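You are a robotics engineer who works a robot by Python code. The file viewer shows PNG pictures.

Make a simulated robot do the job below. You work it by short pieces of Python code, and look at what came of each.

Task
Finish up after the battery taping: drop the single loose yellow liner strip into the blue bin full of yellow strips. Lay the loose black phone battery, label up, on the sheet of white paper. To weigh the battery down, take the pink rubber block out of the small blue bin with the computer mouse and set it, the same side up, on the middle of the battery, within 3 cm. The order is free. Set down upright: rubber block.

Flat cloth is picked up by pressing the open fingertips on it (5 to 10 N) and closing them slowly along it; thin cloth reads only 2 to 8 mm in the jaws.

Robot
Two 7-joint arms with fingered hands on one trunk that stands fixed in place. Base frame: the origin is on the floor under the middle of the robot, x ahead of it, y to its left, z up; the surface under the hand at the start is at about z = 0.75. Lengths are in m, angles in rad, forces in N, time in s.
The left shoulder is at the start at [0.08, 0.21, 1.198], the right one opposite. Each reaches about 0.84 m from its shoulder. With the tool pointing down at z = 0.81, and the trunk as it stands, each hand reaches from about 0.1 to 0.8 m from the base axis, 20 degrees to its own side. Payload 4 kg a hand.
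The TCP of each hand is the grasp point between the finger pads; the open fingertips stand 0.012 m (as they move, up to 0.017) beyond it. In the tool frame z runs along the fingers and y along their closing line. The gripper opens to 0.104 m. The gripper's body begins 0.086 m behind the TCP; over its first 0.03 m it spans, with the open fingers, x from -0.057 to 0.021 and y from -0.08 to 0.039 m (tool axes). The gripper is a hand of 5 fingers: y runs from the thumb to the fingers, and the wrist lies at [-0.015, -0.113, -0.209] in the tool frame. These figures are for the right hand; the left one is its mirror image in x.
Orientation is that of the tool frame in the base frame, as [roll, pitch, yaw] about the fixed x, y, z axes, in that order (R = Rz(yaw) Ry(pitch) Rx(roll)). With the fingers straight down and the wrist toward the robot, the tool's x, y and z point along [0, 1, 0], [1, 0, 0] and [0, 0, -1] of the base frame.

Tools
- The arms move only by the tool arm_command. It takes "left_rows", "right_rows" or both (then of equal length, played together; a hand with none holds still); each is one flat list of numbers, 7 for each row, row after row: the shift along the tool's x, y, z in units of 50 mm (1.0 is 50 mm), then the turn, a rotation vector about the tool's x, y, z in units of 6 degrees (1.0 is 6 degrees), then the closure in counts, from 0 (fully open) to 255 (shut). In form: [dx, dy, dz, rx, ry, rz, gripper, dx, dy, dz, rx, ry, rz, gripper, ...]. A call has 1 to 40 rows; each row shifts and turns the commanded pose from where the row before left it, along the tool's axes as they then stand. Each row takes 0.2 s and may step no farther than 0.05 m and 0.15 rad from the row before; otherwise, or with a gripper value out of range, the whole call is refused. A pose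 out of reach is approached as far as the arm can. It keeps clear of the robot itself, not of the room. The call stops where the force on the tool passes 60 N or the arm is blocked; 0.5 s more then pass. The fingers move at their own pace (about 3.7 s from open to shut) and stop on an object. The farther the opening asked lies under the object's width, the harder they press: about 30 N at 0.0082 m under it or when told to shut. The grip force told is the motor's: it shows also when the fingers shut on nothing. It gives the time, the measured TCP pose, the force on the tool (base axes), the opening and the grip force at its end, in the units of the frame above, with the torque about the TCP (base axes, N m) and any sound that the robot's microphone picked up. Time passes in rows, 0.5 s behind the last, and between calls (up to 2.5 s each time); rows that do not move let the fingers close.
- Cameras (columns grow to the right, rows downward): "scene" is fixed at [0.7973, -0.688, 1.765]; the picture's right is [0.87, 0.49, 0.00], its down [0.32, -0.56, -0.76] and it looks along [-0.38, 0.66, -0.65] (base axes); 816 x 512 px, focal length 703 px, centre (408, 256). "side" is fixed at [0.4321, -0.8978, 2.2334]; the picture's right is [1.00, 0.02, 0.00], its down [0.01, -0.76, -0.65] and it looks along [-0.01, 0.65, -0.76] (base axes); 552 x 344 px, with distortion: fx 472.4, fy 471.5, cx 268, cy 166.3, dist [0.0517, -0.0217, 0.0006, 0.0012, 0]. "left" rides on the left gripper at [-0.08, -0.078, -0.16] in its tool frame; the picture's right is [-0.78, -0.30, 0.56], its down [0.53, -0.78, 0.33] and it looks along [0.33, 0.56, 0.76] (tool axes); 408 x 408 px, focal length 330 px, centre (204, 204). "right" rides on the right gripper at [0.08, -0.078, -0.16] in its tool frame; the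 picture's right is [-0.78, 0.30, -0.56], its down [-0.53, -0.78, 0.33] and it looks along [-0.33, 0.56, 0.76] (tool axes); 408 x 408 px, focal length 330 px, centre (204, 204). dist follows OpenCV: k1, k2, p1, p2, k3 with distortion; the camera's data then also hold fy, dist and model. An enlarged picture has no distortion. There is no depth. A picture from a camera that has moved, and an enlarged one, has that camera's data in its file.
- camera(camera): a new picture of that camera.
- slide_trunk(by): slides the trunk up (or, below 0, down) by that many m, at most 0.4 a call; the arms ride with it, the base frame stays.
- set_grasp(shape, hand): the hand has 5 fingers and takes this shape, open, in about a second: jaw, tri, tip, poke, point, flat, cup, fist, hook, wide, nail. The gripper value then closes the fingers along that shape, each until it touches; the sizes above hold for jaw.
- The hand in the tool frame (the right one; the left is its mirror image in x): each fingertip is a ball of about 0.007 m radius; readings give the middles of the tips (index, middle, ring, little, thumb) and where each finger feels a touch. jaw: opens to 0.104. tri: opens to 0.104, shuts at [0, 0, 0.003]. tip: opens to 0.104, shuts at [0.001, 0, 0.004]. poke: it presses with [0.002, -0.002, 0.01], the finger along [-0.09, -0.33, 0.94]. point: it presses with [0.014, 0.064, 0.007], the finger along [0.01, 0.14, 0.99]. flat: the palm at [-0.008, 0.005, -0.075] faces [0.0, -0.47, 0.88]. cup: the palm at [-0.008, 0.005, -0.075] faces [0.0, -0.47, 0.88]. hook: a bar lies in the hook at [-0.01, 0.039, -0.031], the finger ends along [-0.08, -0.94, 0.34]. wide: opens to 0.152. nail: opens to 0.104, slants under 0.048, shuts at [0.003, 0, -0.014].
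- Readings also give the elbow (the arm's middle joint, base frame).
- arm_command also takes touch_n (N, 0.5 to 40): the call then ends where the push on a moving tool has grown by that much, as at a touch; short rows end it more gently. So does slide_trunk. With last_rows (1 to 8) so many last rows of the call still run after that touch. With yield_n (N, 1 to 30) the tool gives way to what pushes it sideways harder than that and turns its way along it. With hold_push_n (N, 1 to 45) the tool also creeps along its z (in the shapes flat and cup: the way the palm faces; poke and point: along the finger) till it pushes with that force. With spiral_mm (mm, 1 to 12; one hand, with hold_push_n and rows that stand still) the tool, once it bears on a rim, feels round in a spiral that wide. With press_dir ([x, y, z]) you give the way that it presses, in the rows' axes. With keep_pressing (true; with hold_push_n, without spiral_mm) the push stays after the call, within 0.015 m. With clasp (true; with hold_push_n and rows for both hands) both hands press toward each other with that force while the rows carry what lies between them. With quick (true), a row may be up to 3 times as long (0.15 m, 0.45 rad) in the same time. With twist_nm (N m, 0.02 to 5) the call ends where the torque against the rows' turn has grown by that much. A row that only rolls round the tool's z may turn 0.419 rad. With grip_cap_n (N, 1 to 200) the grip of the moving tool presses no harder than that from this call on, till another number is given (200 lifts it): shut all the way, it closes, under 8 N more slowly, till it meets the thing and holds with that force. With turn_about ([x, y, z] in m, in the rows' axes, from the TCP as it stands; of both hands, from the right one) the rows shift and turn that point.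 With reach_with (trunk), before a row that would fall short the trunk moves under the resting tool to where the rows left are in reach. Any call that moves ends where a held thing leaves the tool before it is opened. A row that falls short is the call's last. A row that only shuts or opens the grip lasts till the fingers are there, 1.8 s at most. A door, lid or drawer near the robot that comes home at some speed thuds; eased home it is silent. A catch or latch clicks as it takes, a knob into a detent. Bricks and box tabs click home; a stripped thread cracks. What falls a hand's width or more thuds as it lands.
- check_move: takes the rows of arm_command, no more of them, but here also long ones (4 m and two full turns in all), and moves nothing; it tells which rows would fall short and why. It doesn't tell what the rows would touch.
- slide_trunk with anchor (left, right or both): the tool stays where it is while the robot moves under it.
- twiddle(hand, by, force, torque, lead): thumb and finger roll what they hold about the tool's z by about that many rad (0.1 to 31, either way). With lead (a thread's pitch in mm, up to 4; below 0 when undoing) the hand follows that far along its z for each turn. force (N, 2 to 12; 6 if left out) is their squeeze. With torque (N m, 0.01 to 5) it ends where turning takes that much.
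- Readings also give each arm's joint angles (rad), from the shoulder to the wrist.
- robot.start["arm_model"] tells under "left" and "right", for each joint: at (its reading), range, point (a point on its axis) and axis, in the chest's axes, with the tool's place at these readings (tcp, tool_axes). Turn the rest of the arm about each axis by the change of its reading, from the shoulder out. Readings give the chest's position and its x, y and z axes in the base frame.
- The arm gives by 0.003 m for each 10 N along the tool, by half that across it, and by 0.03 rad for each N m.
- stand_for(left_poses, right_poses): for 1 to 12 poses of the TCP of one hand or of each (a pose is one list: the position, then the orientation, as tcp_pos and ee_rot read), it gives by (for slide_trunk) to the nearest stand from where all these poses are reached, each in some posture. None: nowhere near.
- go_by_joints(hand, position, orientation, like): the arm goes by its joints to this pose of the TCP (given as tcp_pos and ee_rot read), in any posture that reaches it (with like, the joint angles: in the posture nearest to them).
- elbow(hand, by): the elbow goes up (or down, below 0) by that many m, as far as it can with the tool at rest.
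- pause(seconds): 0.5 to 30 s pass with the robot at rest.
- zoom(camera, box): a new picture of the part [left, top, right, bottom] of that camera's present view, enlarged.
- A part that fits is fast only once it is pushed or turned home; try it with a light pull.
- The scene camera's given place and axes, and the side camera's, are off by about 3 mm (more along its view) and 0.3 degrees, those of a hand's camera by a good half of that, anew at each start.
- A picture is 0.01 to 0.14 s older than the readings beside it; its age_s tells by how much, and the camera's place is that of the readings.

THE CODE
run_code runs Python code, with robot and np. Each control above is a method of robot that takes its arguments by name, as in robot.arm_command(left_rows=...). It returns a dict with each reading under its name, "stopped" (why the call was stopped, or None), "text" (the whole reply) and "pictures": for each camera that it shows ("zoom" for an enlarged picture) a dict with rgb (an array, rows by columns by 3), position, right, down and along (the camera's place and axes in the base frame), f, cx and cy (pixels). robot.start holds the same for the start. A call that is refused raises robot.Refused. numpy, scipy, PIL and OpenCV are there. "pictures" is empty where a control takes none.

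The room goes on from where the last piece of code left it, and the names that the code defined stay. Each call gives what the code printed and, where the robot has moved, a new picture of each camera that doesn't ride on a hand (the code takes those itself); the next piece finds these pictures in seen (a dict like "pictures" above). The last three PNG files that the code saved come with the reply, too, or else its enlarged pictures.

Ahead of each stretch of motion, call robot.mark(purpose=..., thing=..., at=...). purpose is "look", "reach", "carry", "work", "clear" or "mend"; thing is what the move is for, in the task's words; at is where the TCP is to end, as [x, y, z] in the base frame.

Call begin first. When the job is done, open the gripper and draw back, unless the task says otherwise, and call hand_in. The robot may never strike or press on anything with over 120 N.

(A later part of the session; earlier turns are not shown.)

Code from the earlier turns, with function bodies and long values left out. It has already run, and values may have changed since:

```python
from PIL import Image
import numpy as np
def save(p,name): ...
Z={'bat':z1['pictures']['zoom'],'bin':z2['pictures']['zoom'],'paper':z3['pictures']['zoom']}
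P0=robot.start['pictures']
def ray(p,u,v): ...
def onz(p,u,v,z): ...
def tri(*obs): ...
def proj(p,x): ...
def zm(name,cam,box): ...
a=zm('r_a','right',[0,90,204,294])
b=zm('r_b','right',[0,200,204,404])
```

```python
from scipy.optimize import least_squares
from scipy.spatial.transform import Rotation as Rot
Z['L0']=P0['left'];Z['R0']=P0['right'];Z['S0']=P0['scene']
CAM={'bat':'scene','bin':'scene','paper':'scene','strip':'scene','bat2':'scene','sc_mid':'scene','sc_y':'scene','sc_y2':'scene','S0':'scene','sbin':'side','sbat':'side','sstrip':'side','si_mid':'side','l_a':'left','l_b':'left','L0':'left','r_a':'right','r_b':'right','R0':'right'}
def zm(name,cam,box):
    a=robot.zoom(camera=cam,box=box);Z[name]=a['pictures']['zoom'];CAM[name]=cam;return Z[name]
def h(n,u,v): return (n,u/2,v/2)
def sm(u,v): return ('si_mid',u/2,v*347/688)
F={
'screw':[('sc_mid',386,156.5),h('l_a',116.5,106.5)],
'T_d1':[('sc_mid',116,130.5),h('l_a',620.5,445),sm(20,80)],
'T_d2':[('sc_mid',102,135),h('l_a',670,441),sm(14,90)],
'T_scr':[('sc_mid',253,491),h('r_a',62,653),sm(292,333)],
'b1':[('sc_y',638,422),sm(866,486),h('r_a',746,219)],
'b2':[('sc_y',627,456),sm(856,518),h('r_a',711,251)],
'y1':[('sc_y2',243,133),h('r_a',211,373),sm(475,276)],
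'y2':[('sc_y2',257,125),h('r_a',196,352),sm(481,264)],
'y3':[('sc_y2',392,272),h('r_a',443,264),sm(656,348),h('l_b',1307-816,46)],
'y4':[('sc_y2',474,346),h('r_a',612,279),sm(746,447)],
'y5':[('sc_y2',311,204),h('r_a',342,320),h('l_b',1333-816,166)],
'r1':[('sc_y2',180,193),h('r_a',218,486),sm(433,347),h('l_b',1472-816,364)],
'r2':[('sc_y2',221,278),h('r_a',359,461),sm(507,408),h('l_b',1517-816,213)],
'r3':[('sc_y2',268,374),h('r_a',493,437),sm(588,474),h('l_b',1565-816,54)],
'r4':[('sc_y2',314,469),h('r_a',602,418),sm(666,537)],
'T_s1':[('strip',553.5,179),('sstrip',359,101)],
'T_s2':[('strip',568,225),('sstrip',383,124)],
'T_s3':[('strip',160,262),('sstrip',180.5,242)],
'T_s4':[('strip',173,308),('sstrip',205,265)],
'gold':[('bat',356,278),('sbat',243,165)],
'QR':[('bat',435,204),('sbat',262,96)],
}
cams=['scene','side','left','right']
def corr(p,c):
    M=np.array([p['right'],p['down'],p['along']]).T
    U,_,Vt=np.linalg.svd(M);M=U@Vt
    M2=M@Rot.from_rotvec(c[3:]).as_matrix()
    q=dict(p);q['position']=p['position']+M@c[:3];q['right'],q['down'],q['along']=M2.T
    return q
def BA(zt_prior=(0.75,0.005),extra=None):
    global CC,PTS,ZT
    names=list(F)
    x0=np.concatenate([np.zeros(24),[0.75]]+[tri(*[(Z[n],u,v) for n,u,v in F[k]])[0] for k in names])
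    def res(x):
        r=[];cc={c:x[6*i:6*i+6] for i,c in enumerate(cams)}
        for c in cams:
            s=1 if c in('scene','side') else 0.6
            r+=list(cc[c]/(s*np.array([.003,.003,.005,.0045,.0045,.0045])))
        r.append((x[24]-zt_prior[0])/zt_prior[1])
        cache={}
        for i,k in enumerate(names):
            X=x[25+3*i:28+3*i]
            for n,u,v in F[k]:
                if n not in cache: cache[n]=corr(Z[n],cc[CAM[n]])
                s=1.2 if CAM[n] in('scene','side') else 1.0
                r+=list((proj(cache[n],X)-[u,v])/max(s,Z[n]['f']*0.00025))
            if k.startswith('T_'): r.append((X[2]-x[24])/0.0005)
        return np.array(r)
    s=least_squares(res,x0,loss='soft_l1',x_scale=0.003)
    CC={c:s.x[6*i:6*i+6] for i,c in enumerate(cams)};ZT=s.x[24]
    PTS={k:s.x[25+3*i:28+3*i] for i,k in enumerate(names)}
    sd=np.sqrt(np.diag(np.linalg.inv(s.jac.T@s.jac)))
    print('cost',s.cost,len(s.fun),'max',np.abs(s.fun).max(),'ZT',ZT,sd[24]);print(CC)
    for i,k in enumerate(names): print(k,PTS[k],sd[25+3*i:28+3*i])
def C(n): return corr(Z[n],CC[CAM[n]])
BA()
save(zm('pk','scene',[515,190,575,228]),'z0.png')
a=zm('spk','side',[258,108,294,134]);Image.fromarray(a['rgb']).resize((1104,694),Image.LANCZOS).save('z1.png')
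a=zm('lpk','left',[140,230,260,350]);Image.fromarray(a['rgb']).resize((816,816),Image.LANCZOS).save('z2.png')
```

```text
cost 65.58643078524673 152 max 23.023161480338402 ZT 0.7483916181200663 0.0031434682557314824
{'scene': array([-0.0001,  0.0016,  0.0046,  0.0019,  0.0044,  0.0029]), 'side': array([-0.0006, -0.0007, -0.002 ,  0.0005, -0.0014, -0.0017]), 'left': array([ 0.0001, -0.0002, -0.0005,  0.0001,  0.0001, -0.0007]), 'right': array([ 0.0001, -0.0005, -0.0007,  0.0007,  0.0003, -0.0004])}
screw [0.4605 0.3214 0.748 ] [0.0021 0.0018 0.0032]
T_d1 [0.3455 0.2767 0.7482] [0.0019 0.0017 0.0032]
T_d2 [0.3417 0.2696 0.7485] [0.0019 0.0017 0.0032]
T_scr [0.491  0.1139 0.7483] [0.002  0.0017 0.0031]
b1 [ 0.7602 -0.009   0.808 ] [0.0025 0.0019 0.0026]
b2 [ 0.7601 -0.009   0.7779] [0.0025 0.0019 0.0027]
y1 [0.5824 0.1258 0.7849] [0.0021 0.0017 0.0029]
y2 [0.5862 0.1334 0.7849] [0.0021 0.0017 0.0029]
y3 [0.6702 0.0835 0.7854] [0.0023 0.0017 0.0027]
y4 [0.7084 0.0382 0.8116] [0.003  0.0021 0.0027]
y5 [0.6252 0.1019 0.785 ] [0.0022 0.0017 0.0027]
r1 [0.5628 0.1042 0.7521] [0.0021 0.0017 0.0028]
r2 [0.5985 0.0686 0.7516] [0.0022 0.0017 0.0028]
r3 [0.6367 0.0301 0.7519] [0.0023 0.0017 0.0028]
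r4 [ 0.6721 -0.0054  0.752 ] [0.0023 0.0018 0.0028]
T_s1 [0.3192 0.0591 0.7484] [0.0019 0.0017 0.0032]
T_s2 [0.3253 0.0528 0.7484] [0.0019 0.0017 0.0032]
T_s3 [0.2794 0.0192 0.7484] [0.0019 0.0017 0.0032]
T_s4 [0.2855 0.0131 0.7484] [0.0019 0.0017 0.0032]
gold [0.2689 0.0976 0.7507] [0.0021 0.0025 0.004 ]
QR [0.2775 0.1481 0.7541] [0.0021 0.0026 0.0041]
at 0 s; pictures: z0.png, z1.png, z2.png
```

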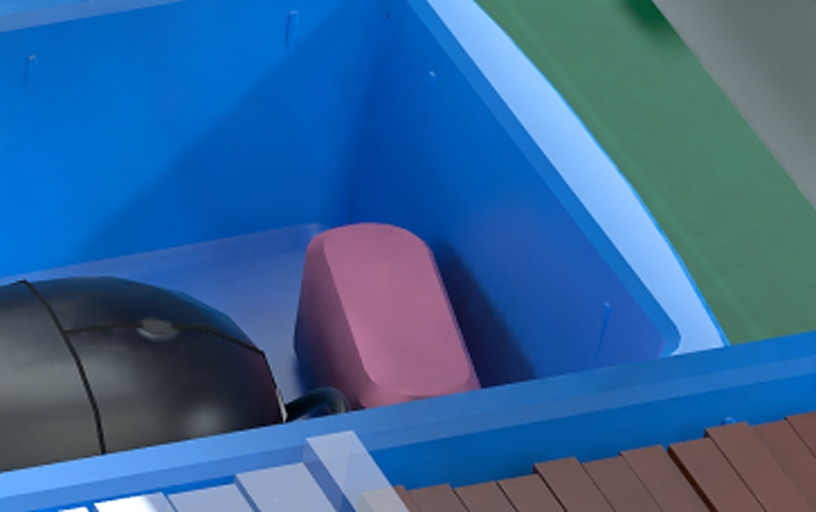

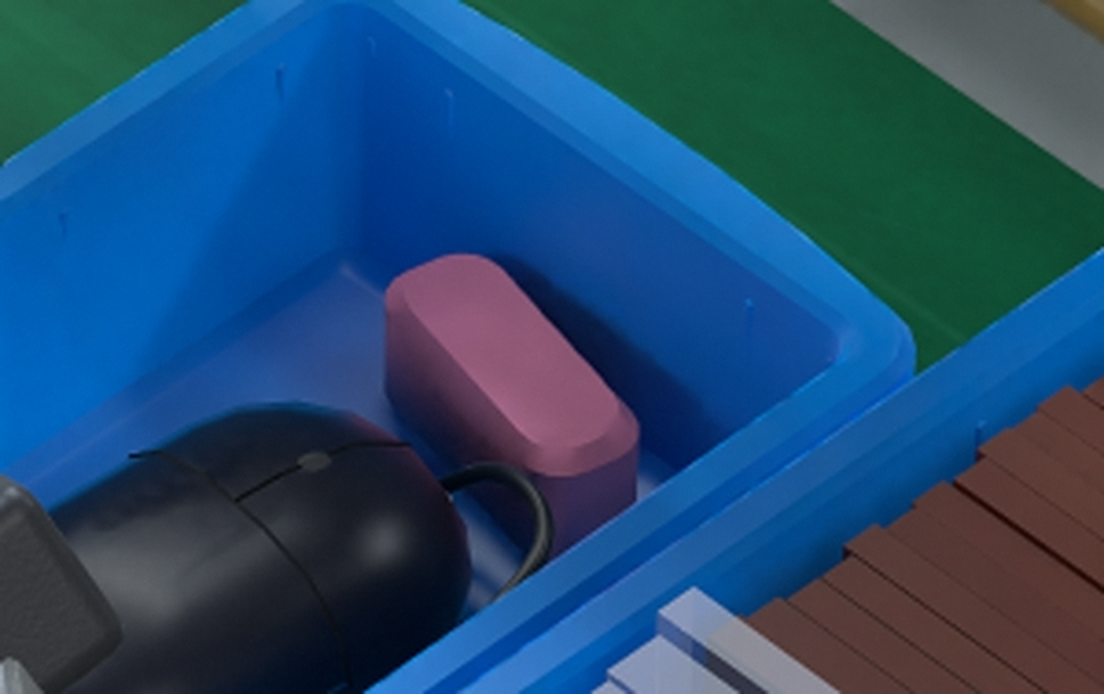

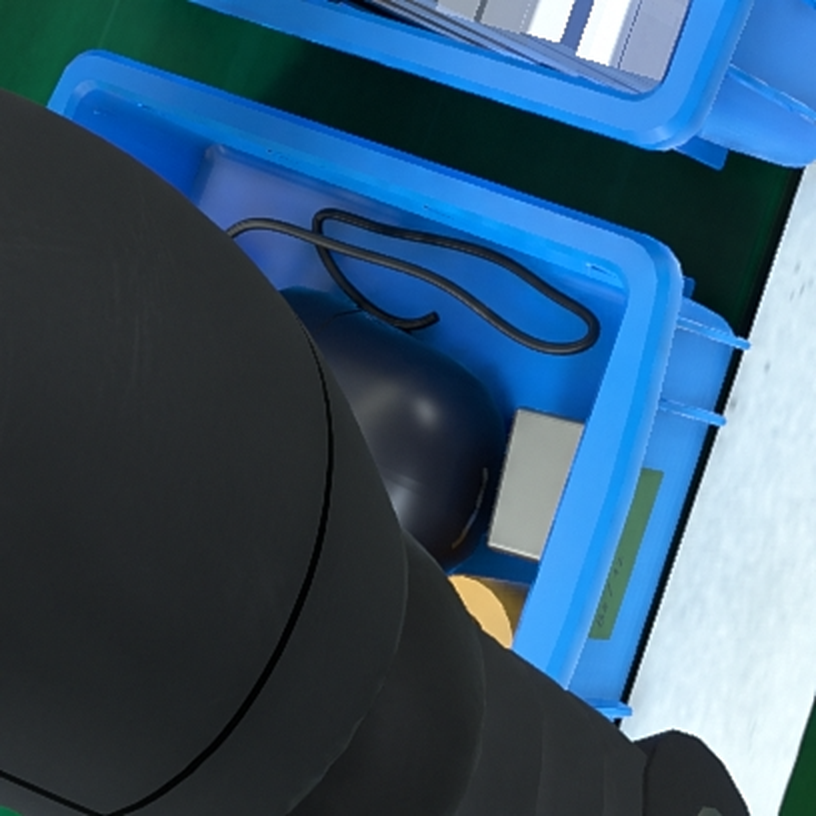

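```python
F.pop('y4')
F['wheel']=[('pk',156,328),h('spk',314,461)]
F['m1']=[('pk',294,13),h('spk',281,67)]
F['m2']=[('pk',608,304),h('spk',750,302)]
F['m3']=[('pk',32,57),h('spk',64,214)]
BA(zt_prior=(0.75,0.003))
# table axes: a along the bench (toward robot right/front), n across (away from robot)
n_=np.array([1,1,0])/2**.5;a_=np.array([1,-1,0])/2**.5
def T(x): return np.array([x@n_,x@a_,x[2]])
def W(n,a,z): return n*n_+a*a_+np.array([0,0,z])
def tr(*o): 
    x,e=tri(*[(C(n),u,v) for n,u,v in o]);return x,T(x),e
print('pink top far',tr(('pk',365,224),h('spk',440,260)))
print('pink top near',tr(('pk',425,392),h('spk',590,440)))
print('pink top mid',tr(('pk',397,308),h('spk',515,350)))
print('bin inner corner far-right',tr(('pk',680,340),h('spk',838,345),h('lpk',88,90)))
print('bin inner corner far-left',tr(('bin',513,93),('sbin',262,81)))
print('bin outer corner near-left',tr(('bin',116,150),('sbin',62,200)))
print('bin near right outer',tr(('bin',215,322),h('lpk',665,250)))
print('grey',tr(('bin',270,295),h('lpk',517,408)),tr(('bin',236,256),h('lpk',488,545)))
for a in [(192,125),(479,71),(572,328),(272,391),(578,366),(287,424)]: x=onz(C('bat2'),*a,ZT+0.005);print('bat',x,T(x))
for a in [(175,202),(347,430),(594,345)]: x=onz(C('paper'),*a,ZT);print('paper',x,T(x))
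for a in [(654/2,557/2),(639/2,790/2)]: x=onz(C('L0'),*a,ZT);print('paperL',x,T(x))
for a in [(105,0),(253,512)]: x=onz(C('strip'),*a,ZT);print('edge',x,T(x))
for k in ['T_s1','T_s2','T_s3','T_s4']: print(k,T(PTS[k]))
save(zm('rail','scene',[400,0,816,300]),'z0.png')
a=zm('srail','side',[180,0,440,180]);Image.fromarray(a['rgb']).resize((1104,694),Image.LANCZOS).save('z1.png')
```

```text
cost 4.424327757673089 162 max 0.929368407122098 ZT 0.7491319279492733 0.002450540242771537
{'scene': array([0.0003, 0.0008, 0.0042, 0.0017, 0.004 , 0.003 ]), 'side': array([-0.0006, -0.0004, -0.0018,  0.0008, -0.0015, -0.0011]), 'left': array([ 0.0001, -0.0002, -0.0008,  0.0001,  0.    , -0.0009]), 'right': array([ 0.0001, -0.0004, -0.0005,  0.0006,  0.0003, -0.0001])}
screw [0.4602 0.3212 0.7487] [0.002  0.0018 0.0025]
T_d1 [0.3453 0.2765 0.749 ] [0.0019 0.0017 0.0025]
T_d2 [0.3415 0.2695 0.7493] [0.0018 0.0017 0.0025]
T_scr [0.4907 0.1138 0.7491] [0.0019 0.0017 0.0025]
b1 [ 0.7599 -0.0089  0.8083] [0.0022 0.0018 0.0023]
b2 [ 0.7598 -0.0089  0.7783] [0.0023 0.0019 0.0024]
y1 [0.5821 0.1257 0.7855] [0.002  0.0017 0.0024]
y2 [0.5858 0.1333 0.7855] [0.002  0.0017 0.0024]
y3 [0.6699 0.0835 0.7859] [0.0021 0.0017 0.0022]
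y5 [0.6249 0.1019 0.7856] [0.002  0.0017 0.0022]
r1 [0.5625 0.1042 0.7527] [0.002  0.0017 0.0023]
r2 [0.5982 0.0686 0.7521] [0.002  0.0017 0.0023]
r3 [0.6364 0.0301 0.7524] [0.0021 0.0017 0.0023]
r4 [ 0.6718 -0.0053  0.7524] [0.0021 0.0018 0.0024]
T_s1 [0.319  0.059  0.7491] [0.0018 0.0017 0.0025]
T_s2 [0.3251 0.0528 0.7491] [0.0018 0.0017 0.0025]
T_s3 [0.2791 0.0192 0.7491] [0.0019 0.0017 0.0025]
T_s4 [0.2853 0.013  0.7492] [0.0019 0.0017 0.0025]
gold [0.2687 0.0975 0.7515] [0.0021 0.0024 0.0035]
QR [0.2773 0.1479 0.755 ] [0.0021 0.0026 0.0036]
wheel [0.3948 0.5886 0.782 ] [0.0022 0.0043 0.0042]
m1 [0.3876 0.6662 0.798 ] [0.0023 0.0048 0.0044]
m2 [0.4661 0.6098 0.7994] [0.0022 0.0044 0.0042]
m3 [0.3527 0.6295 0.7988] [0.0023 0.0046 0.0043]
pink top far (array([0.4145, 0.6384, 0.7799]), array([ 0.7445, -0.1583,  0.7799]), [0.0007, 0.0007])
pink top near (array([0.4403, 0.5986, 0.7783]), array([ 0.7346, -0.1119,  0.7783]), [0.0001, 0.0001])
pink top mid (array([0.4275, 0.6193, 0.7783]), array([ 0.7402, -0.1356,  0.7783]), [0.0002, 0.0002])
bin inner corner far-right (array([0.4816, 0.5932, 0.8068]), array([ 0.76  , -0.0789,  0.8068]), [0.0023, 0.0015, 0.0011])
bin inner corner far-left (array([0.4003, 0.6759, 0.8042]), array([ 0.7609, -0.1949,  0.8042]), [0.0004, 0.0004])
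bin outer corner near-left (array([0.2595, 0.5459, 0.8043]), array([ 0.5695, -0.2025,  0.8043]), [0.0006, 0.0006])
bin near right outer (array([0.3538, 0.4484, 0.8089]), array([ 0.5672, -0.0669,  0.8089]), [0.0014, 0.0014])
grey (array([0.3521, 0.5131, 0.7779]), array([ 0.6118, -0.1138,  0.7779]), [0.0, 0.0]) (array([0.3266, 0.533 , 0.7767]), array([ 0.6078, -0.146 ,  0.7767]), [0.0002, 0.0002])
bat [0.1958 0.1571 0.7541] [0.2495 0.0273 0.7541]
bat [0.2378 0.1986 0.7541] [0.3086 0.0277 0.7541]
bat [0.2905 0.1459 0.7541] [0.3086 0.1022 0.7541]
bat [0.2487 0.1032 0.7541] [0.2488 0.1029 0.7541]
bat [0.2966 0.1377 0.7541] [0.3072 0.1124 0.7541]
bat [0.2558 0.0972 0.7541] [0.2496 0.1121 0.7541]
paper [0.111  0.344  0.7491] [ 0.3217 -0.1648  0.7491]
paper [0.2378 0.2615 0.7491] [ 0.3531 -0.0168  0.7491]
paper [0.2961 0.3493 0.7491] [ 0.4564 -0.0376  0.7491]
paperL [0.2959 0.351  0.7491] [ 0.4575 -0.039   0.7491]
paperL [0.1678 0.4333 0.7491] [ 0.425  -0.1878  0.7491]
edge [0.2458 0.0563 0.7491] [0.2136 0.134  0.7491]
edge [ 0.314  -0.0117  0.7491] [0.2138 0.2303 0.7491]
T_s1 [0.2673 0.1838 0.7491]
T_s2 [0.2672 0.1926 0.7491]
T_s3 [0.2109 0.1838 0.7491]
T_s4 [0.2109 0.1925 0.7492]
at 0 s; pictures: z0.png, z1.png
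```

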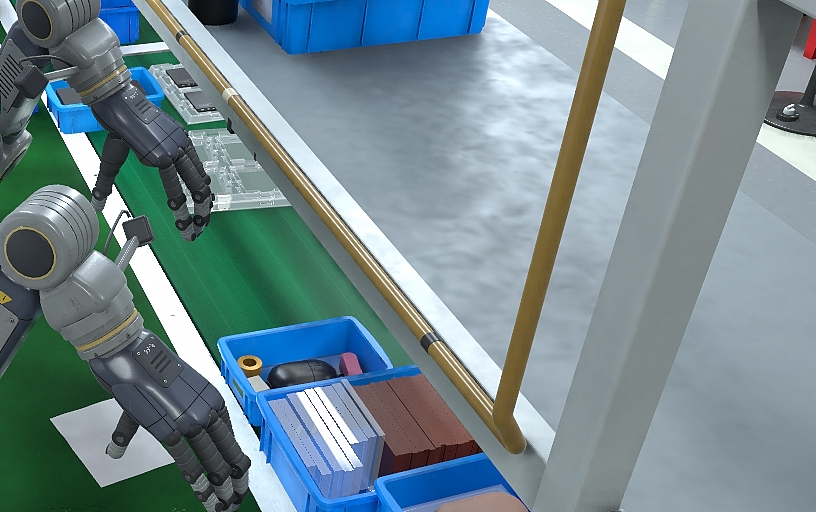

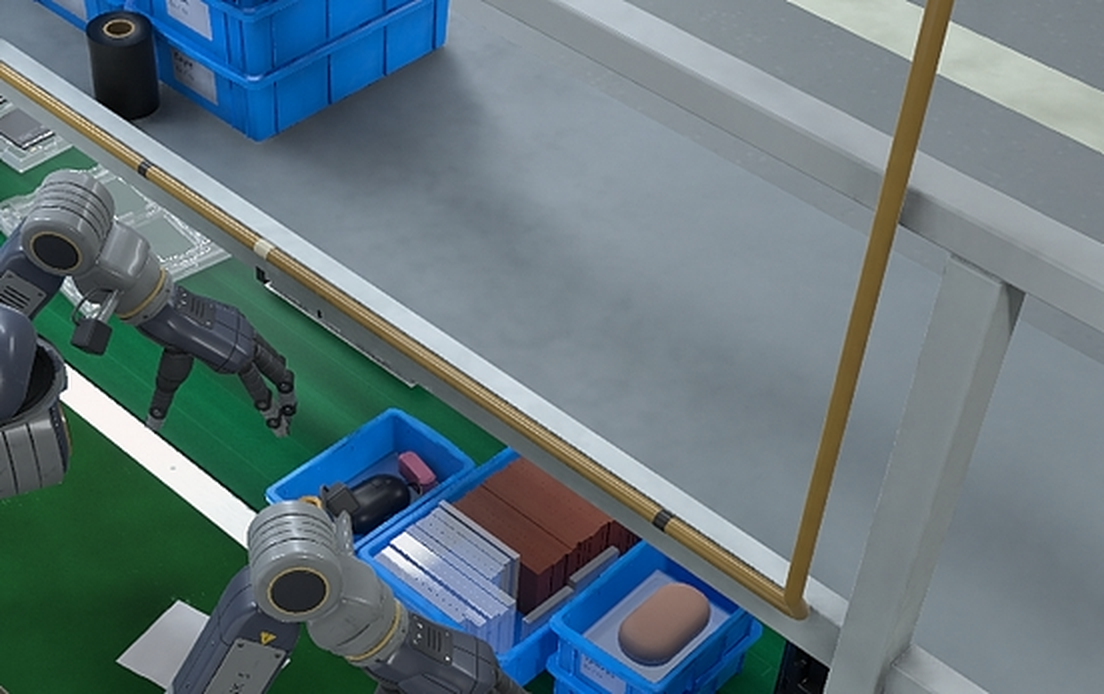

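```python
print('black band',tr(('rail',430,343),h('srail',662,519)))
print('white band',tr(('rail',230,96),h('srail',264,249)))
print('black2',tr(('rail',182,35),h('srail',144,168)))
print('corner',tr(('rail',515,447),h('srail',796,610)))
# lower edge of shelf beam as line along a: intersect planes
def lineNZ(*obs):
    A=[];b=[]
    for n,u,v in obs:
        o,d=ray(C(n),u,v);o=T(o);d=T(d);m=np.array([d[2],-d[0]]);m/=np.linalg.norm(m);A.append(m);b.append(m@o[[0,2]])
    return np.linalg.lstsq(np.array(A),np.array(b),rcond=None)[:2]
print('lower edge',lineNZ(('rail',400,343),h('srail',500,442)),lineNZ(('bin',700,212),('sbin',438,130)))
print('top far edge',lineNZ(('rail',400,245),h('srail',600,447)))
a=zm('lsh','left',[0,0,220,220]);Image.fromarray(a['rgb']).resize((816,816),Image.LANCZOS).save('z2.png')
save(zm('lh','scene',[300,0,540,150]),'z0.png')
save(zm('rh','scene',[240,100,580,313]),'z1.png')
```

```text
black band (array([0.6259, 0.1362, 1.1859]), array([0.5389, 0.3463, 1.1859]), [0.0003, 0.0003])
white band (array([0.2829, 0.4781, 1.1878]), array([ 0.5381, -0.138 ,  1.1878]), [0.0001, 0.0001])
black2 (array([0.1581, 0.6033, 1.1885]), array([ 0.5384, -0.3148,  1.1885]), [0.001, 0.001])
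corner (array([0.7218, 0.0409, 1.1854]), array([0.5393, 0.4815, 1.1854]), [0.0002, 0.0002])
lower edge (array([0.5995, 1.0742]), array([], dtype=float64)) (array([0.5761, 1.1044]), array([], dtype=float64))
top far edge (array([-0.0954,  1.96  ]), array([], dtype=float64))
at 0 s; pictures: z2.png, z0.png, z1.png
```

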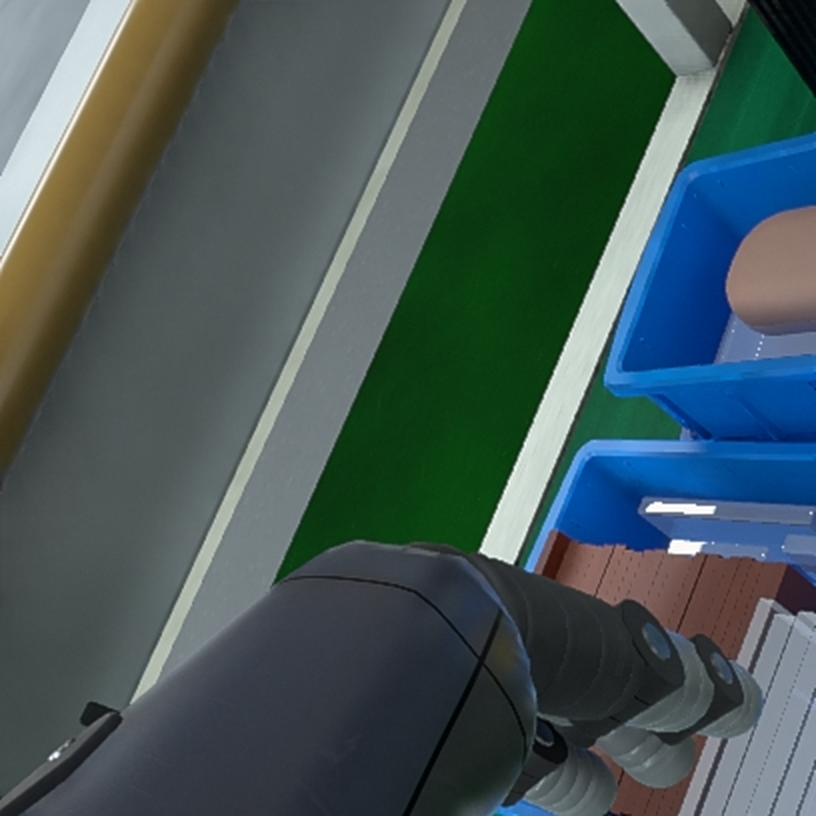

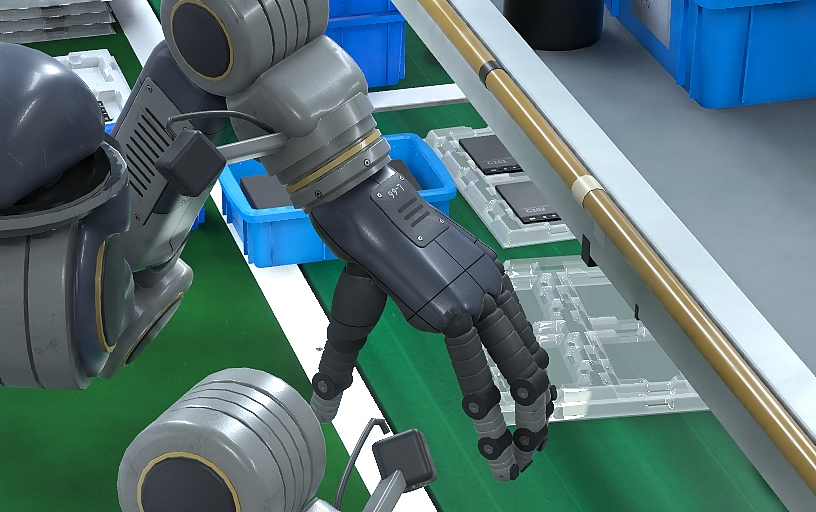

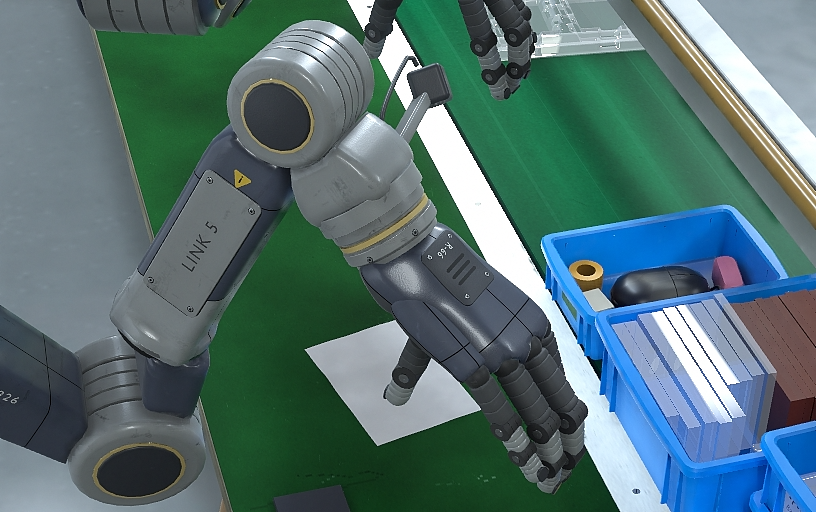

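```python
AM=robot.start['arm_model'];ST=dict(robot.start)
def fk(hand,q,st=None):
    st=st or ST
    m=AM[hand];R=np.eye(3);t=np.zeros(3);pts=[]
    for i in range(7):
        p=np.array(m['point'][i]);ax=np.array(m['axis'][i]);ax=ax/np.linalg.norm(ax)
        pts.append(R@p+t)
        Ri=Rot.from_rotvec(ax*(q[i]-m['at'][i])).as_matrix()
        t=t+R@(p-Ri@p);R=R@Ri
    Cx=np.array(st['chest axes']).T;c=np.array(st['chest position'])
    return c+Cx@(R@np.array(m['tcp'])+t),Cx@R@np.array(m['tool_axes']).T,np.array([c+Cx@p for p in pts])
def Rh(hd,pitch=0,roll=0):
    h_=np.radians(hd);y=np.array([np.cos(h_),np.sin(h_),0]);z=np.array([0,0,-1.]);x=np.cross(y,z)
    return np.array([x,y,z]).T@Rot.from_euler('xy',[pitch,roll],degrees=True).as_matrix()
def ik(hand,p,R,q0,w=0.002):
    lo,hi=np.array(AM[hand]['range']).T
    def r(q):
        a,b,_=fk(hand,q);return np.r_[a-p,0.3*Rot.from_matrix(b@R.T).as_rotvec(),w*(q-q0)]
    s=least_squares(r,np.clip(q0,lo+1e-3,hi-1e-3),bounds=(lo,hi));return s.x,np.linalg.norm(s.fun[:6])
def pose(hand): return np.array(ST[hand+'_tcp_pos']),Rot.from_euler('xyz',ST[hand+'_ee_rot']).as_matrix()
def upd(r):
    ST.update({k:v for k,v in r.items() if k not in('pictures',)});return r
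rng=np.random.default_rng(0)
def sols(hand,p,R,N=14):
    lo,hi=np.array(AM[hand]['range']).T;out=[]
    for i in range(N):
        q0=np.array(ST[hand+'_joint angles']) if i==0 else rng.uniform(lo,hi)
        q,e=ik(hand,np.array(p),R,q0)
        if e<0.002: out.append((i,q,fk(hand,q)[2][3],np.minimum(q-lo,hi-q).min()))
    for i,q,e,m in out: print('  ',i,q.round(2),e.round(2),round(m,2))
for nm,hand,p,hd in [('strip','right',[0.305,0.039,0.745],135),('ybin','right',[0.64,0.10,0.85],45),('bat','right',[0.247,0.148,0.765],45),('paper','right',[0.203,0.347,0.765],56),('blk','left',[0.4275,0.619,0.775],123),('blkput','left',[0.203,0.347,0.785],90)]:
    print(nm);sols(hand,p,Rh(hd))
```

```text
strip
   0 [-0.81  0.3   0.38  1.38  0.52 -1.85 -1.8 ] [ 0.13 -0.15  0.91] 0.15
   1 [-0.09  1.54 -2.57  1.38 -0.1   0.56  1.07] [ 0.38 -0.2   1.21] 0.0
   3 [ 1.85 -1.15 -1.14  1.38 -0.9  -1.68 -2.69] [0.14 0.06 1.08] 0.0
   4 [-0.77  0.3   0.32  1.38 -2.61  1.85  1.35] [ 0.13 -0.16  0.91] 0.16
   5 [-0.53  0.29  0.01  1.38 -2.51  1.81  1.41] [ 0.14 -0.18  0.91] 0.2
   6 [-0.95  1.54  2.57  1.38  1.63  1.2   0.27] [0.25 0.04 1.21] 0.0
   9 [ 0.07  0.37 -0.81  1.38  0.91 -1.66 -1.58] [ 0.18 -0.23  0.91] 0.34
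   10 [-1.09  1.43  2.36  1.38  1.84  1.37  0.3 ] [0.21 0.06 1.17] 0.2
   11 [ 0.01  1.46 -2.42  1.38 -0.44  0.6   1.3 ] [ 0.38 -0.23  1.18] 0.15
   12 [ 0.19  1.25 -2.12  1.38 -1.03  0.79  1.62] [ 0.36 -0.28  1.11] 0.45
   13 [-0.76  0.3   0.32  1.38 -2.6   1.85  1.35] [ 0.13 -0.16  0.91] 0.16
ybin
   0 [-0.58  1.02  0.47  0.66 -0.07 -1.06 -0.57] [ 0.28 -0.07  1.03] 0.63
   5 [-0.48  0.99  0.17  0.66  0.14 -1.06 -0.47] [ 0.29 -0.1   1.02] 0.63
   7 [-0.75  1.19  1.24  0.66  2.52  0.98  2.31] [ 0.27 -0.01  1.08] 0.34
   10 [-0.66  1.55  2.36  0.66  1.54  0.65  2.09] [ 0.31 -0.02  1.21] 0.2
   11 [-0.61  1.59  2.57  0.66  1.31  0.58  2.11] [ 0.32 -0.03  1.22] 0.0
   12 [-0.23  1.04 -0.62  0.66  0.67 -0.97 -0.23] [ 0.33 -0.17  1.03] 0.63
bat
   0 [-1.2   0.05 -0.03  1.71 -0.28 -1.18  0.47] [ 0.08 -0.22  0.9 ] 0.67
   1 [-1.87  0.06  0.67  1.71 -0.3  -1.17  0.43] [ 0.07 -0.21  0.9 ] 0.0
   3 [-1.87  1.53  2.47  1.71 -0.17 -0.47 -1.77] [-0.02  0.07  1.2 ] 0.0
   5 [-0.02  0.7  -1.82  1.71  0.08 -1.25  1.2 ] [ 0.28 -0.23  0.97] 0.75
   6 [-1.86  1.54  2.48  1.71 -0.15 -0.47 -1.81] [-0.02  0.07  1.2 ] 0.01
   9 [-0.51  1.47 -2.39  1.71  0.47 -0.99  2.13] [ 0.35 -0.08  1.18] 0.17
   11 [ 0.78 -0.12 -1.91  1.71 -0.33 -1.14  0.35] [ 0.05 -0.2   0.9 ] 0.65
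   12 [-0.39  1.34 -2.26  1.71 -2.73  1.07 -1.19] [ 0.36 -0.11  1.14] 0.14
   13 [ 0.62 -0.33 -1.58  1.71  2.73  1.07 -3.  ] [-0.01 -0.17  0.91] 0.0
paper
   0 [-1.47  0.64  0.1   0.97 -0.34 -1.01  0.49] [ 0.1  -0.05  0.95] 0.4
   2 [-1.86  1.36  2.15  0.97  1.6   0.34  2.89] [-0.02  0.07  1.15] 0.0
   3 [-0.95  1.33 -2.1   0.97 -2.26  0.78 -1.64] [0.27 0.02 1.14] 0.46
   4 [ 1.19 -1.14 -1.42  0.97  1.95  0.57  3.  ] [-0.04  0.04  1.08] 0.0
   5 [ 1.19 -1.15 -1.39  0.97  1.93  0.55  2.99] [-0.04  0.04  1.08] 0.0
   6 [ 1.44 -0.69 -2.57  0.97 -0.54 -0.95  0.32] [ 0.05 -0.04  0.96] 0.0
   7 [-0.89  1.19 -1.82  0.97  0.68 -0.89  1.35] [ 0.27 -0.    1.09] 0.74
   9 [-1.13  1.52 -2.57  0.97 -1.94  0.56 -1.44] [0.22 0.06 1.2 ] 0.0
   10 [ 1.19 -1.15 -1.39  0.97 -1.21 -0.55 -0.15] [-0.04  0.04  1.08] 0.0
   11 [-0.95  1.33 -2.1   0.97  0.88 -0.78  1.5 ] [0.27 0.02 1.14] 0.46
   12 [ 1.19 -1.15 -1.39  0.97 -1.21 -0.55 -0.15] [-0.04  0.04  1.08] 0.0
   13 [ 1.2  -0.94 -1.8   0.97 -0.94 -0.74  0.02] [-0.02  0.    1.02] 0.21
blk
   2 [ 0.53  0.81  0.34  0.74 -0.88 -1.43  1.45] [0.26 0.31 0.98] 0.58
   3 [ 0.88  1.47 -2.57  0.74  1.66 -1.14  2.16] [0.26 0.45 1.19] 0.0
   6 [ 0.34  1.39  2.24  0.74 -2.77 -0.85  1.62] [0.37 0.29 1.16] 0.09
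   7 [ 0.88  1.47 -2.57  0.74  1.66 -1.14  2.16] [0.26 0.45 1.19] 0.0
   9 [ 0.43  0.85  0.62  0.74 -1.09 -1.36  1.41] [0.28 0.29 0.99] 0.65
   10 [ 0.33  0.92  0.95  0.74  1.79  1.26 -1.77] [0.31 0.27 1.01] 0.71
   11 [ 0.44  0.84  0.59  0.74 -1.07 -1.37  1.41] [0.28 0.29 0.99] 0.64
   13 [ 0.5   0.82  0.41  0.74 -0.93 -1.41  1.44] [0.27 0.3  0.98] 0.59
blkput
   0 [-1.05 -0.89  0.53  2.22 -0.11 -1.8   2.18] [-0.05  0.42  1.02] 0.21
   1 [ 0.54 -0.63 -0.16  2.22  2.44  1.35 -1.92] [-0.09  0.11  0.97] 0.35
   3 [ 1.1  -0.74 -0.42  2.22 -0.78 -1.1   0.94] [-0.02  0.02  0.99] 0.35
   4 [ 1.68 -0.98 -0.55  2.22 -0.76 -0.74  0.49] [ 0.1  -0.05  1.05] 0.17
   6 [-0.05 -0.63  0.14  2.22 -0.56 -1.55  1.5 ] [-0.11  0.22  0.97] 0.35
   10 [ 0.89 -0.68 -0.33  2.22 -0.76 -1.2   1.05] [-0.05  0.05  0.98] 0.35
at 0 s; pictures: none, as the robot has not moved
```

```python
from scipy.interpolate import CubicSpline,PchipInterpolator
from scipy.spatial.transform import Slerp
G={'left':0,'right':0}
def plan(p0,R0,way,n=None,v=0.2,w=0.55,ease=True):
    ps=np.array([p0]+[x[0] for x in way],float);Rs=[R0]+[x[1] for x in way]
    seg=[max(np.linalg.norm(ps[i+1]-ps[i])/v,Rot.from_matrix(Rs[i].T@Rs[i+1]).magnitude()/w,1e-3) for i in range(len(way))]
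    t=np.r_[0,np.cumsum(seg)]
    if n is None: n=max(2,int(np.ceil(t[-1]/0.2*(1.3 if ease else 1))))
    u=(np.arange(n)+.5)/n
    vel=np.minimum(1,np.minimum(u,1-u)/0.22) if ease else np.ones(n)
    s=np.clip(np.cumsum(vel)/vel.sum()*t[-1],0,t[-1])
    return list(zip(PchipInterpolator(t,ps)(s),Slerp(t,Rot.from_matrix(Rs))(s).as_matrix()))
def torows(p0,R0,path,g):
    rows=[];p,R=p0,R0
    g=np.broadcast_to(g,len(path))
    for (q,Q),gi in zip(path,g):
        rows+=list(R.T@(q-p)/0.05)+list(Rot.from_matrix(R.T@Q).as_rotvec()/np.radians(6))+[float(gi)];p,R=q,Q
    return [float(x) for x in rows]
def mk(hand,way,g=None,start=None,**k):
    p0,R0=start or pose(hand);path=plan(p0,R0,way,**k)
    return torows(p0,R0,path,G[hand] if g is None else g)
def show(r,hand):
    print('t',r['time'],'stopped',r['stopped'])
    for l in r['text'].split('\n'):
        if not l.startswith('left' if hand=='right' else 'right') and not l.startswith(('chest axes','time','trunk')): print('  ',l)
def go(hand,rows,**k):
    r=upd(robot.arm_command(**{hand+'_rows':rows},**k));G[hand]=rows[-1];show(r,hand);return r
def chk(hand,rows):
    print(len(rows)//7,robot.check_move(**{hand+'_rows':rows})['text'])
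S=W(0.241,0.1882,0.749)
sols('right',S,Rh(-45),N=8)
for hd in(-45,135):
    chk('right',mk('right',[(S+[0,0,0.035],Rh(hd)),(S,Rh(hd))]))
B=np.array([0.4275,0.619,0.775])
chk('left',mk('left',[(W(0.52,-0.12,0.89),Rh(50)),(B+[0,0,0.08],Rh(123)),(B,Rh(123))]))
```

```text
0 [-1.31  0.23  0.17  1.46 -0.67 -1.88  1.79] [ 0.09 -0.16  0.9 ] 0.12
   1 [-1.54  0.25  0.45  1.46 -0.75 -1.85  1.75] [ 0.07 -0.15  0.9 ] 0.16
   2 [-0.6   1.46 -2.4   1.46 -1.75  1.37 -0.15] [ 0.34 -0.05  1.18] 0.16
   3 [-0.72  1.55 -2.57  1.46 -1.59  1.22 -0.14] [ 0.31 -0.02  1.21] 0.0
   5 [-1.87  1.35  2.24  1.46 -2.25 -0.74  1.66] [-0.02  0.07  1.14] 0.0
   6 [ 1.14 -1.15 -1.11  1.46  1.25  0.94 -1.62] [-0.05  0.03  1.08] 0.0
12 every row is in reach
right fingertips at the last pose, as now bent (base frame): [[0.349, 0.0, 0.746], [0.337, -0.013, 0.745], [0.325, -0.025, 0.749], [0.313, -0.034, 0.768], [0.262, 0.078, 0.747]]
29 every row is in reach
right fingertips at the last pose, as now bent (base frame): [[0.258, 0.073, 0.746], [0.269, 0.086, 0.745], [0.281, 0.098, 0.749], [0.293, 0.107, 0.768], [0.345, -0.006, 0.747]]
28 every row is in reach
left fingertips at the last pose, as now bent (base frame): [[0.402, 0.671, 0.774], [0.387, 0.663, 0.773], [0.372, 0.654, 0.777], [0.361, 0.644, 0.796], [0.46, 0.569, 0.775]]
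at 0 s; pictures: scene, side
```

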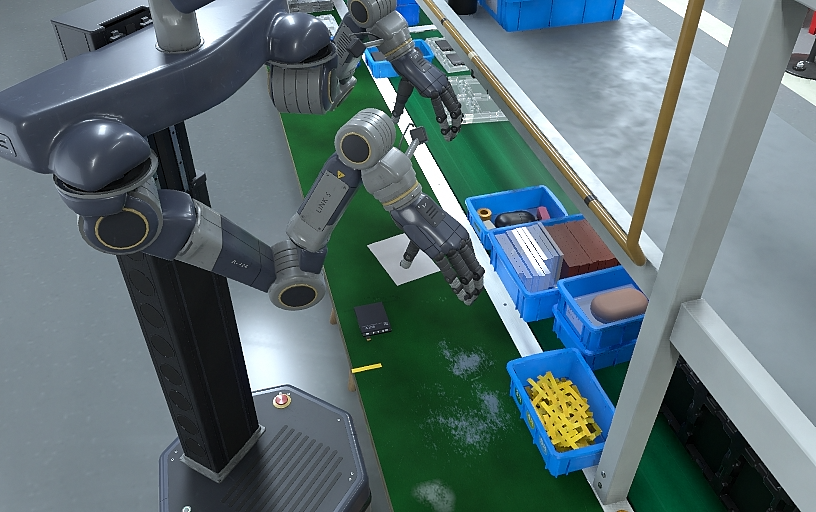

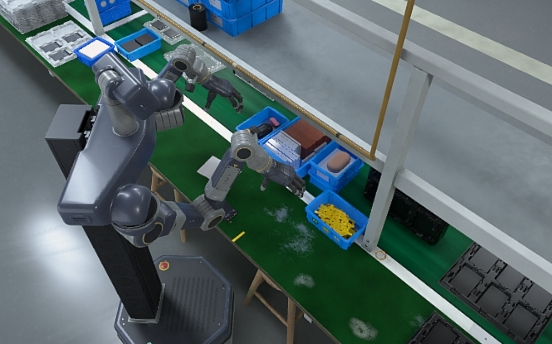

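```python
pre=W(0.239,0.1882,0.775)
robot.mark(purpose='reach',thing='yellow liner strip',at=[float(x) for x in W(0.239,0.1882,0.742)])
r=upd(robot.set_grasp(shape='nail',hand='right'));show(r,'right')
r=go('right',mk('right',[(pre,Rh(-45))],g=205,n=15))
def cam(name,c):
    Z[name]=robot.camera(camera=c)['pictures'][c];CAM[name]=c;return Z[name]
a=cam('R1','right');b=zm('R1z','right',[130,150,290,310])
Image.fromarray(np.hstack([a['rgb'],b['rgb']])).resize((1632,816),Image.LANCZOS).save('z1.png')
save(zm('s1','scene',[310,310,430,390]),'z0.png')
```

```text
t 0.9 stopped None
   right_tcp_pos: [0.4556, 0.0222, 1.0596]
   right_ee_rot: [-3.138, 0.003, 1.571]
   right_force: [0.0, -0.1, 0.9]
   right_ft_torque: [0.04, 0.03, 0.0]
   right_opening: 0.1033
   right_gripper_force: 0.1
   right_shape: nail
   right_fingertips: [[-0.0002, 0.0579, 0.0028], [-0.0091, -0.0041, -0.0427], [-0.0253, -0.0077, -0.0514], [-0.0359, -0.0091, -0.0571], [0.0007, -0.0593, 0.0028]]
   right_joint angles: [-0.892, 0.908, 0.257, 1.785, -0.66, -2.012, 0.187]
   right_elbow: [0.2183, -0.0325, 0.9965]
   chest position: [0.0025, 0.001, 1.1982]
t 5.0 stopped None
   right_tcp_pos: [0.303, 0.0343, 0.7755]
   right_ee_rot: [3.141, -0.006, 0.788]
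   right_force: [-0.4, -0.5, 0.3]
   right_ft_torque: [0.04, 0.0, -0.01]
   right_opening: 0.0192
   right_gripper_force: 0.0
   right_shape: nail
   right_fingertips: [[0.0029, 0.0167, -0.0136], [-0.009, -0.0038, -0.0468], [-0.0248, -0.0071, -0.0555], [-0.036, -0.0076, -0.0618], [0.0014, -0.018, -0.0149]]
   right_joint angles: [-1.656, 0.267, 0.588, 1.555, -0.81, -1.89, 1.663]
   right_elbow: [0.0634, -0.1466, 0.9045]
   right joints allow a turn about the tool's z of: [2.094, -3.142]
   chest position: [0.0008, 0.0016, 1.1974]
at 5 s; pictures: scene, side, z1.png, z0.png
```

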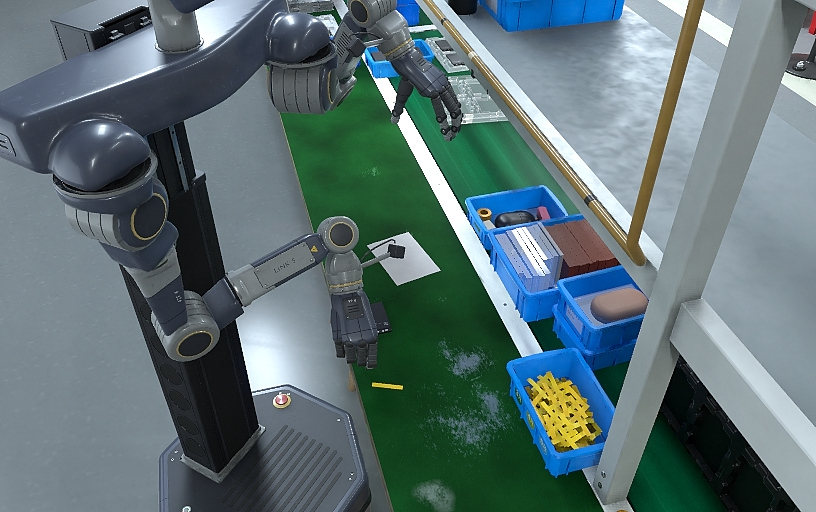

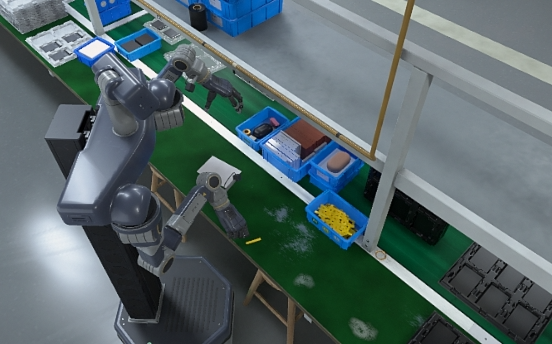

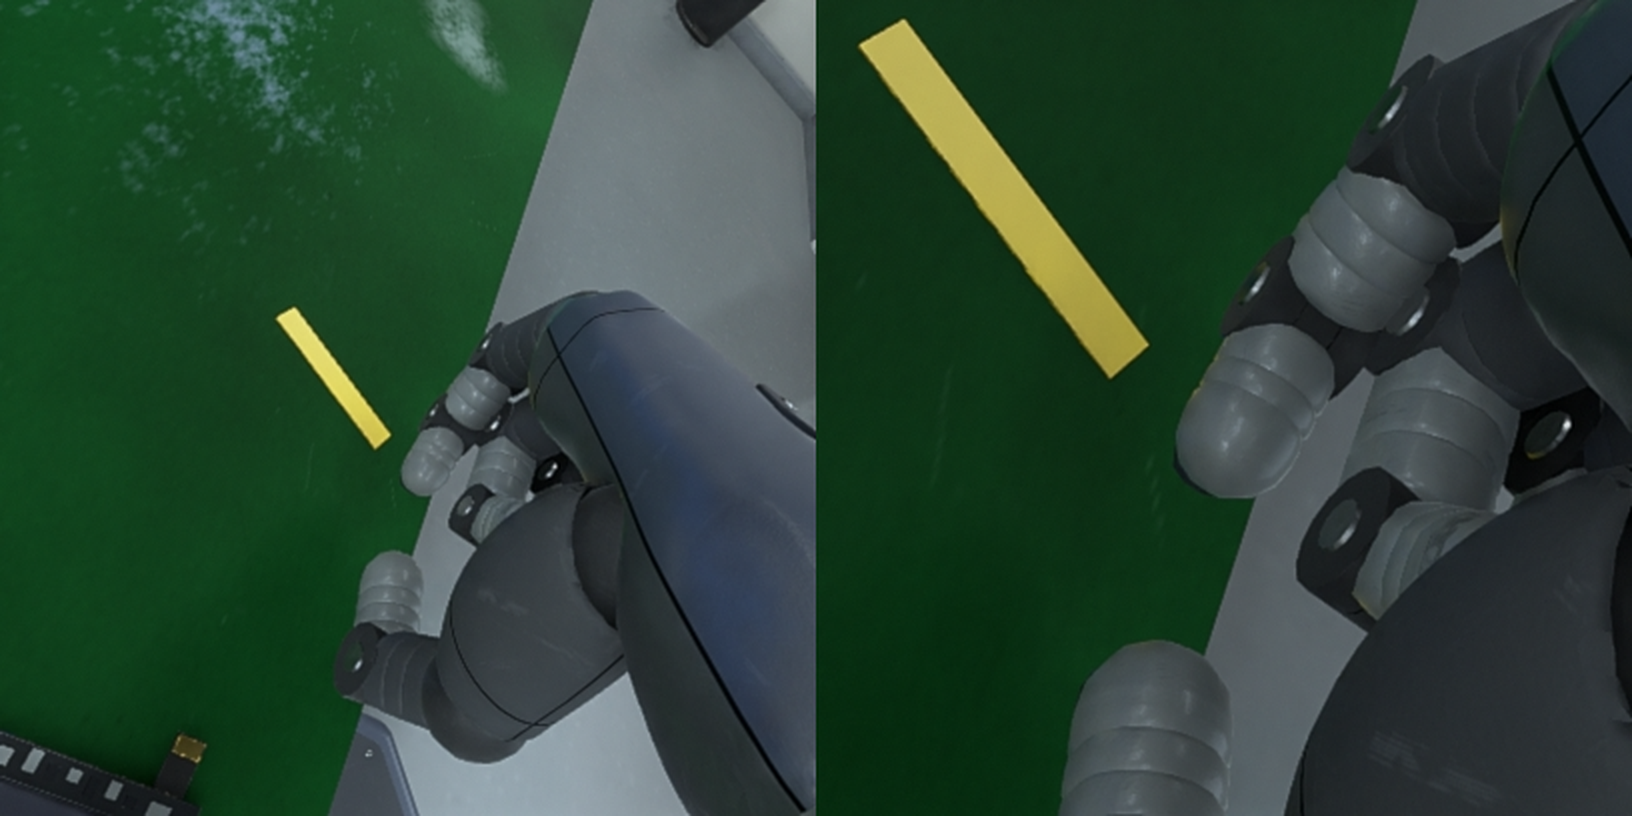

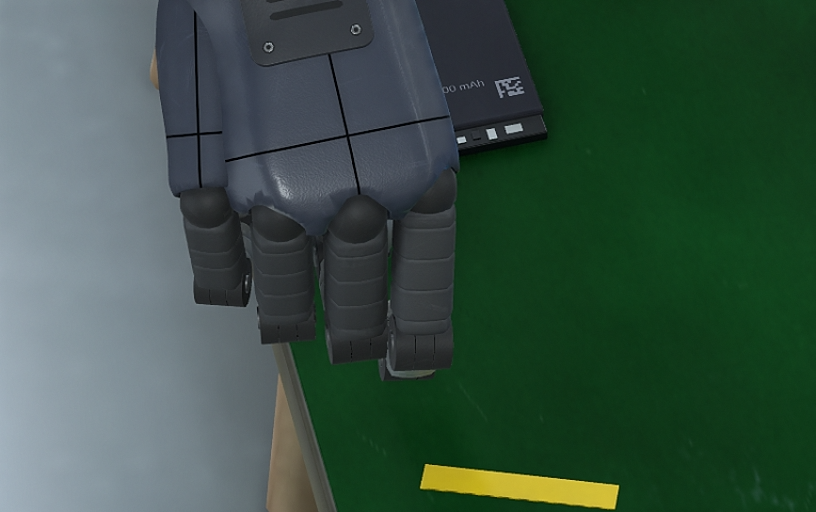

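```python
F['T_n1']=[('s1',426,463.5),h('R1z',1110-816,379)]
F['T_n2']=[('s1',420,488),h('R1z',1149-816,346)]
F['T_n3']=[('s1',619,485),h('R1z',858-816,45)]
F['T_n4']=[('s1',614,509.5),h('R1z',904-816,18)]
F['gold'].append(h('R1',189,748))
BA(zt_prior=(0.75,0.003))
c=np.array([PTS['T_n%d'%i] for i in (1,2,3,4)])
Sc=c.mean(0);d=(c[2]+c[3]-c[0]-c[1])/2;print(Sc,T(Sc),np.linalg.norm(d),np.degrees(np.arctan2(d[1],d[0])),np.linalg.norm(c[0]-c[1]))
print(r['text'])
a=cam('S1','scene')
dd=np.abs(a['rgb'].astype(int)-P0['scene']['rgb'].astype(int)).clip(0,80)*3
Image.fromarray(dd.astype('uint8')).save('d.png')
save(zm('s1b','scene',[350,360,420,404]),'z0.png')
```

```text
cost 5.617605707040723 184 max 1.0426775496702354 ZT 0.7505679408842036 0.0017699792817357147
{'scene': array([0.0004, 0.0011, 0.0042, 0.0019, 0.0039, 0.0034]), 'side': array([-0.0005, -0.0002, -0.0009,  0.0007, -0.0012, -0.0009]), 'left': array([ 0.0006, -0.0014, -0.0006,  0.0008,  0.0004, -0.0011]), 'right': array([0.0006, 0.0002, 0.0009, 0.0018, 0.0008, 0.0003])}
screw [0.4607 0.3199 0.7499] [0.0012 0.0013 0.0021]
T_d1 [0.3459 0.2753 0.7503] [0.0011 0.0013 0.0019]
T_d2 [0.3421 0.2682 0.7506] [0.0011 0.0013 0.0019]
T_scr [0.4912 0.1126 0.7505] [0.0011 0.0013 0.0018]
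b1 [ 0.76   -0.0096  0.809 ] [0.0016 0.0016 0.0021]
b2 [ 0.7599 -0.0096  0.779 ] [0.0016 0.0016 0.0022]
y1 [0.5823 0.1246 0.7866] [0.0012 0.0014 0.0021]
y2 [0.5861 0.1322 0.7866] [0.0012 0.0014 0.0021]
y3 [0.6701 0.0825 0.7869] [0.0014 0.0014 0.002 ]
y5 [0.6252 0.1009 0.7866] [0.0013 0.0014 0.002 ]
r1 [0.5628 0.1031 0.7538] [0.0012 0.0014 0.002 ]
r2 [0.5985 0.0676 0.7532] [0.0013 0.0014 0.002 ]
r3 [0.6366 0.0292 0.7535] [0.0013 0.0014 0.002 ]
r4 [ 0.6719 -0.0061  0.7533] [0.0014 0.0015 0.0022]
T_s1 [0.3197 0.0579 0.7506] [0.0011 0.0013 0.0018]
T_s2 [0.3258 0.0517 0.7506] [0.0011 0.0013 0.0018]
T_s3 [0.2799 0.0182 0.7506] [0.0012 0.0013 0.0018]
T_s4 [0.286  0.012  0.7506] [0.0012 0.0013 0.0018]
gold [0.2695 0.0965 0.7527] [0.0012 0.0012 0.0021]
QR [0.2781 0.1467 0.7564] [0.0015 0.0023 0.0031]
wheel [0.3956 0.5865 0.7835] [0.0015 0.0038 0.0037]
m1 [0.3884 0.664  0.7995] [0.0016 0.0042 0.004 ]
m2 [0.4668 0.6077 0.8008] [0.0015 0.0039 0.0038]
m3 [0.3536 0.6274 0.8003] [0.0016 0.0041 0.0039]
T_n1 [0.3306 0.011  0.7507] [0.0011 0.0012 0.0018]
T_n2 [0.3338 0.0027 0.7506] [0.0011 0.0013 0.0018]
T_n3 [0.3828 0.0315 0.7506] [0.0011 0.0012 0.0018]
T_n4 [0.3861 0.0232 0.7506] [0.0011 0.0012 0.0018]
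[0.3583 0.0171 0.7506] [0.2655 0.2413 0.7506] 0.05610418606755275 21.355545182455103 0.008879368937016232
time: 5.0
left_tcp_pos: [0.2438, 0.3508, 1.0875]
left_ee_rot: [-3.139, 0.002, 1.573]
left_force: [0.1, 0.1, -0.1]
left_ft_torque: [-0.04, 0.0, 0.05]
left_opening: 0.1036
left_gripper_force: 0.0
left_shape: jaw
left_fingertips: [[-0.0061, 0.0571, 0.0025], [0.0108, 0.0593, 0.0034], [0.0282, 0.06, 0.0], [0.0424, 0.0567, -0.019], [0.0, -0.059, 0.0026]]
left_joint angles: [-1.159, -1.164, 2.482, 2.361, 1.738, -1.866, 0.237]
left_elbow: [-0.0391, 0.4506, 1.0642]
right_tcp_pos: [0.303, 0.0343, 0.7755]
right_ee_rot: [3.141, -0.006, 0.788]
right_force: [-0.4, -0.5, 0.3]
right_ft_torque: [0.04, 0.0, -0.01]
right_opening: 0.0192
right_gripper_force: 0.0
right_shape: nail
right_fingertips: [[0.0029, 0.0167, -0.0136], [-0.009, -0.0038, -0.0468], [-0.0248, -0.0071, -0.0555], [-0.036, -0.0076, -0.0618], [0.0014, -0.018, -0.0149]]
right_joint angles: [-1.656, 0.267, 0.588, 1.555, -0.81, -1.89, 1.663]
right_elbow: [0.0634, -0.1466, 0.9045]
right joints allow a turn about the tool's z of: [2.094, -3.142]
trunk travel left (down, up): [-0.573, 0.267]
chest position: [0.0008, 0.0016, 1.1974]
chest axes: [[1.0, 0.0, -0.0007], [0.0, 1.0, -0.0015], [0.0007, 0.0015, 1.0]]
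at 5 s; pictures: d.png, z0.png
```

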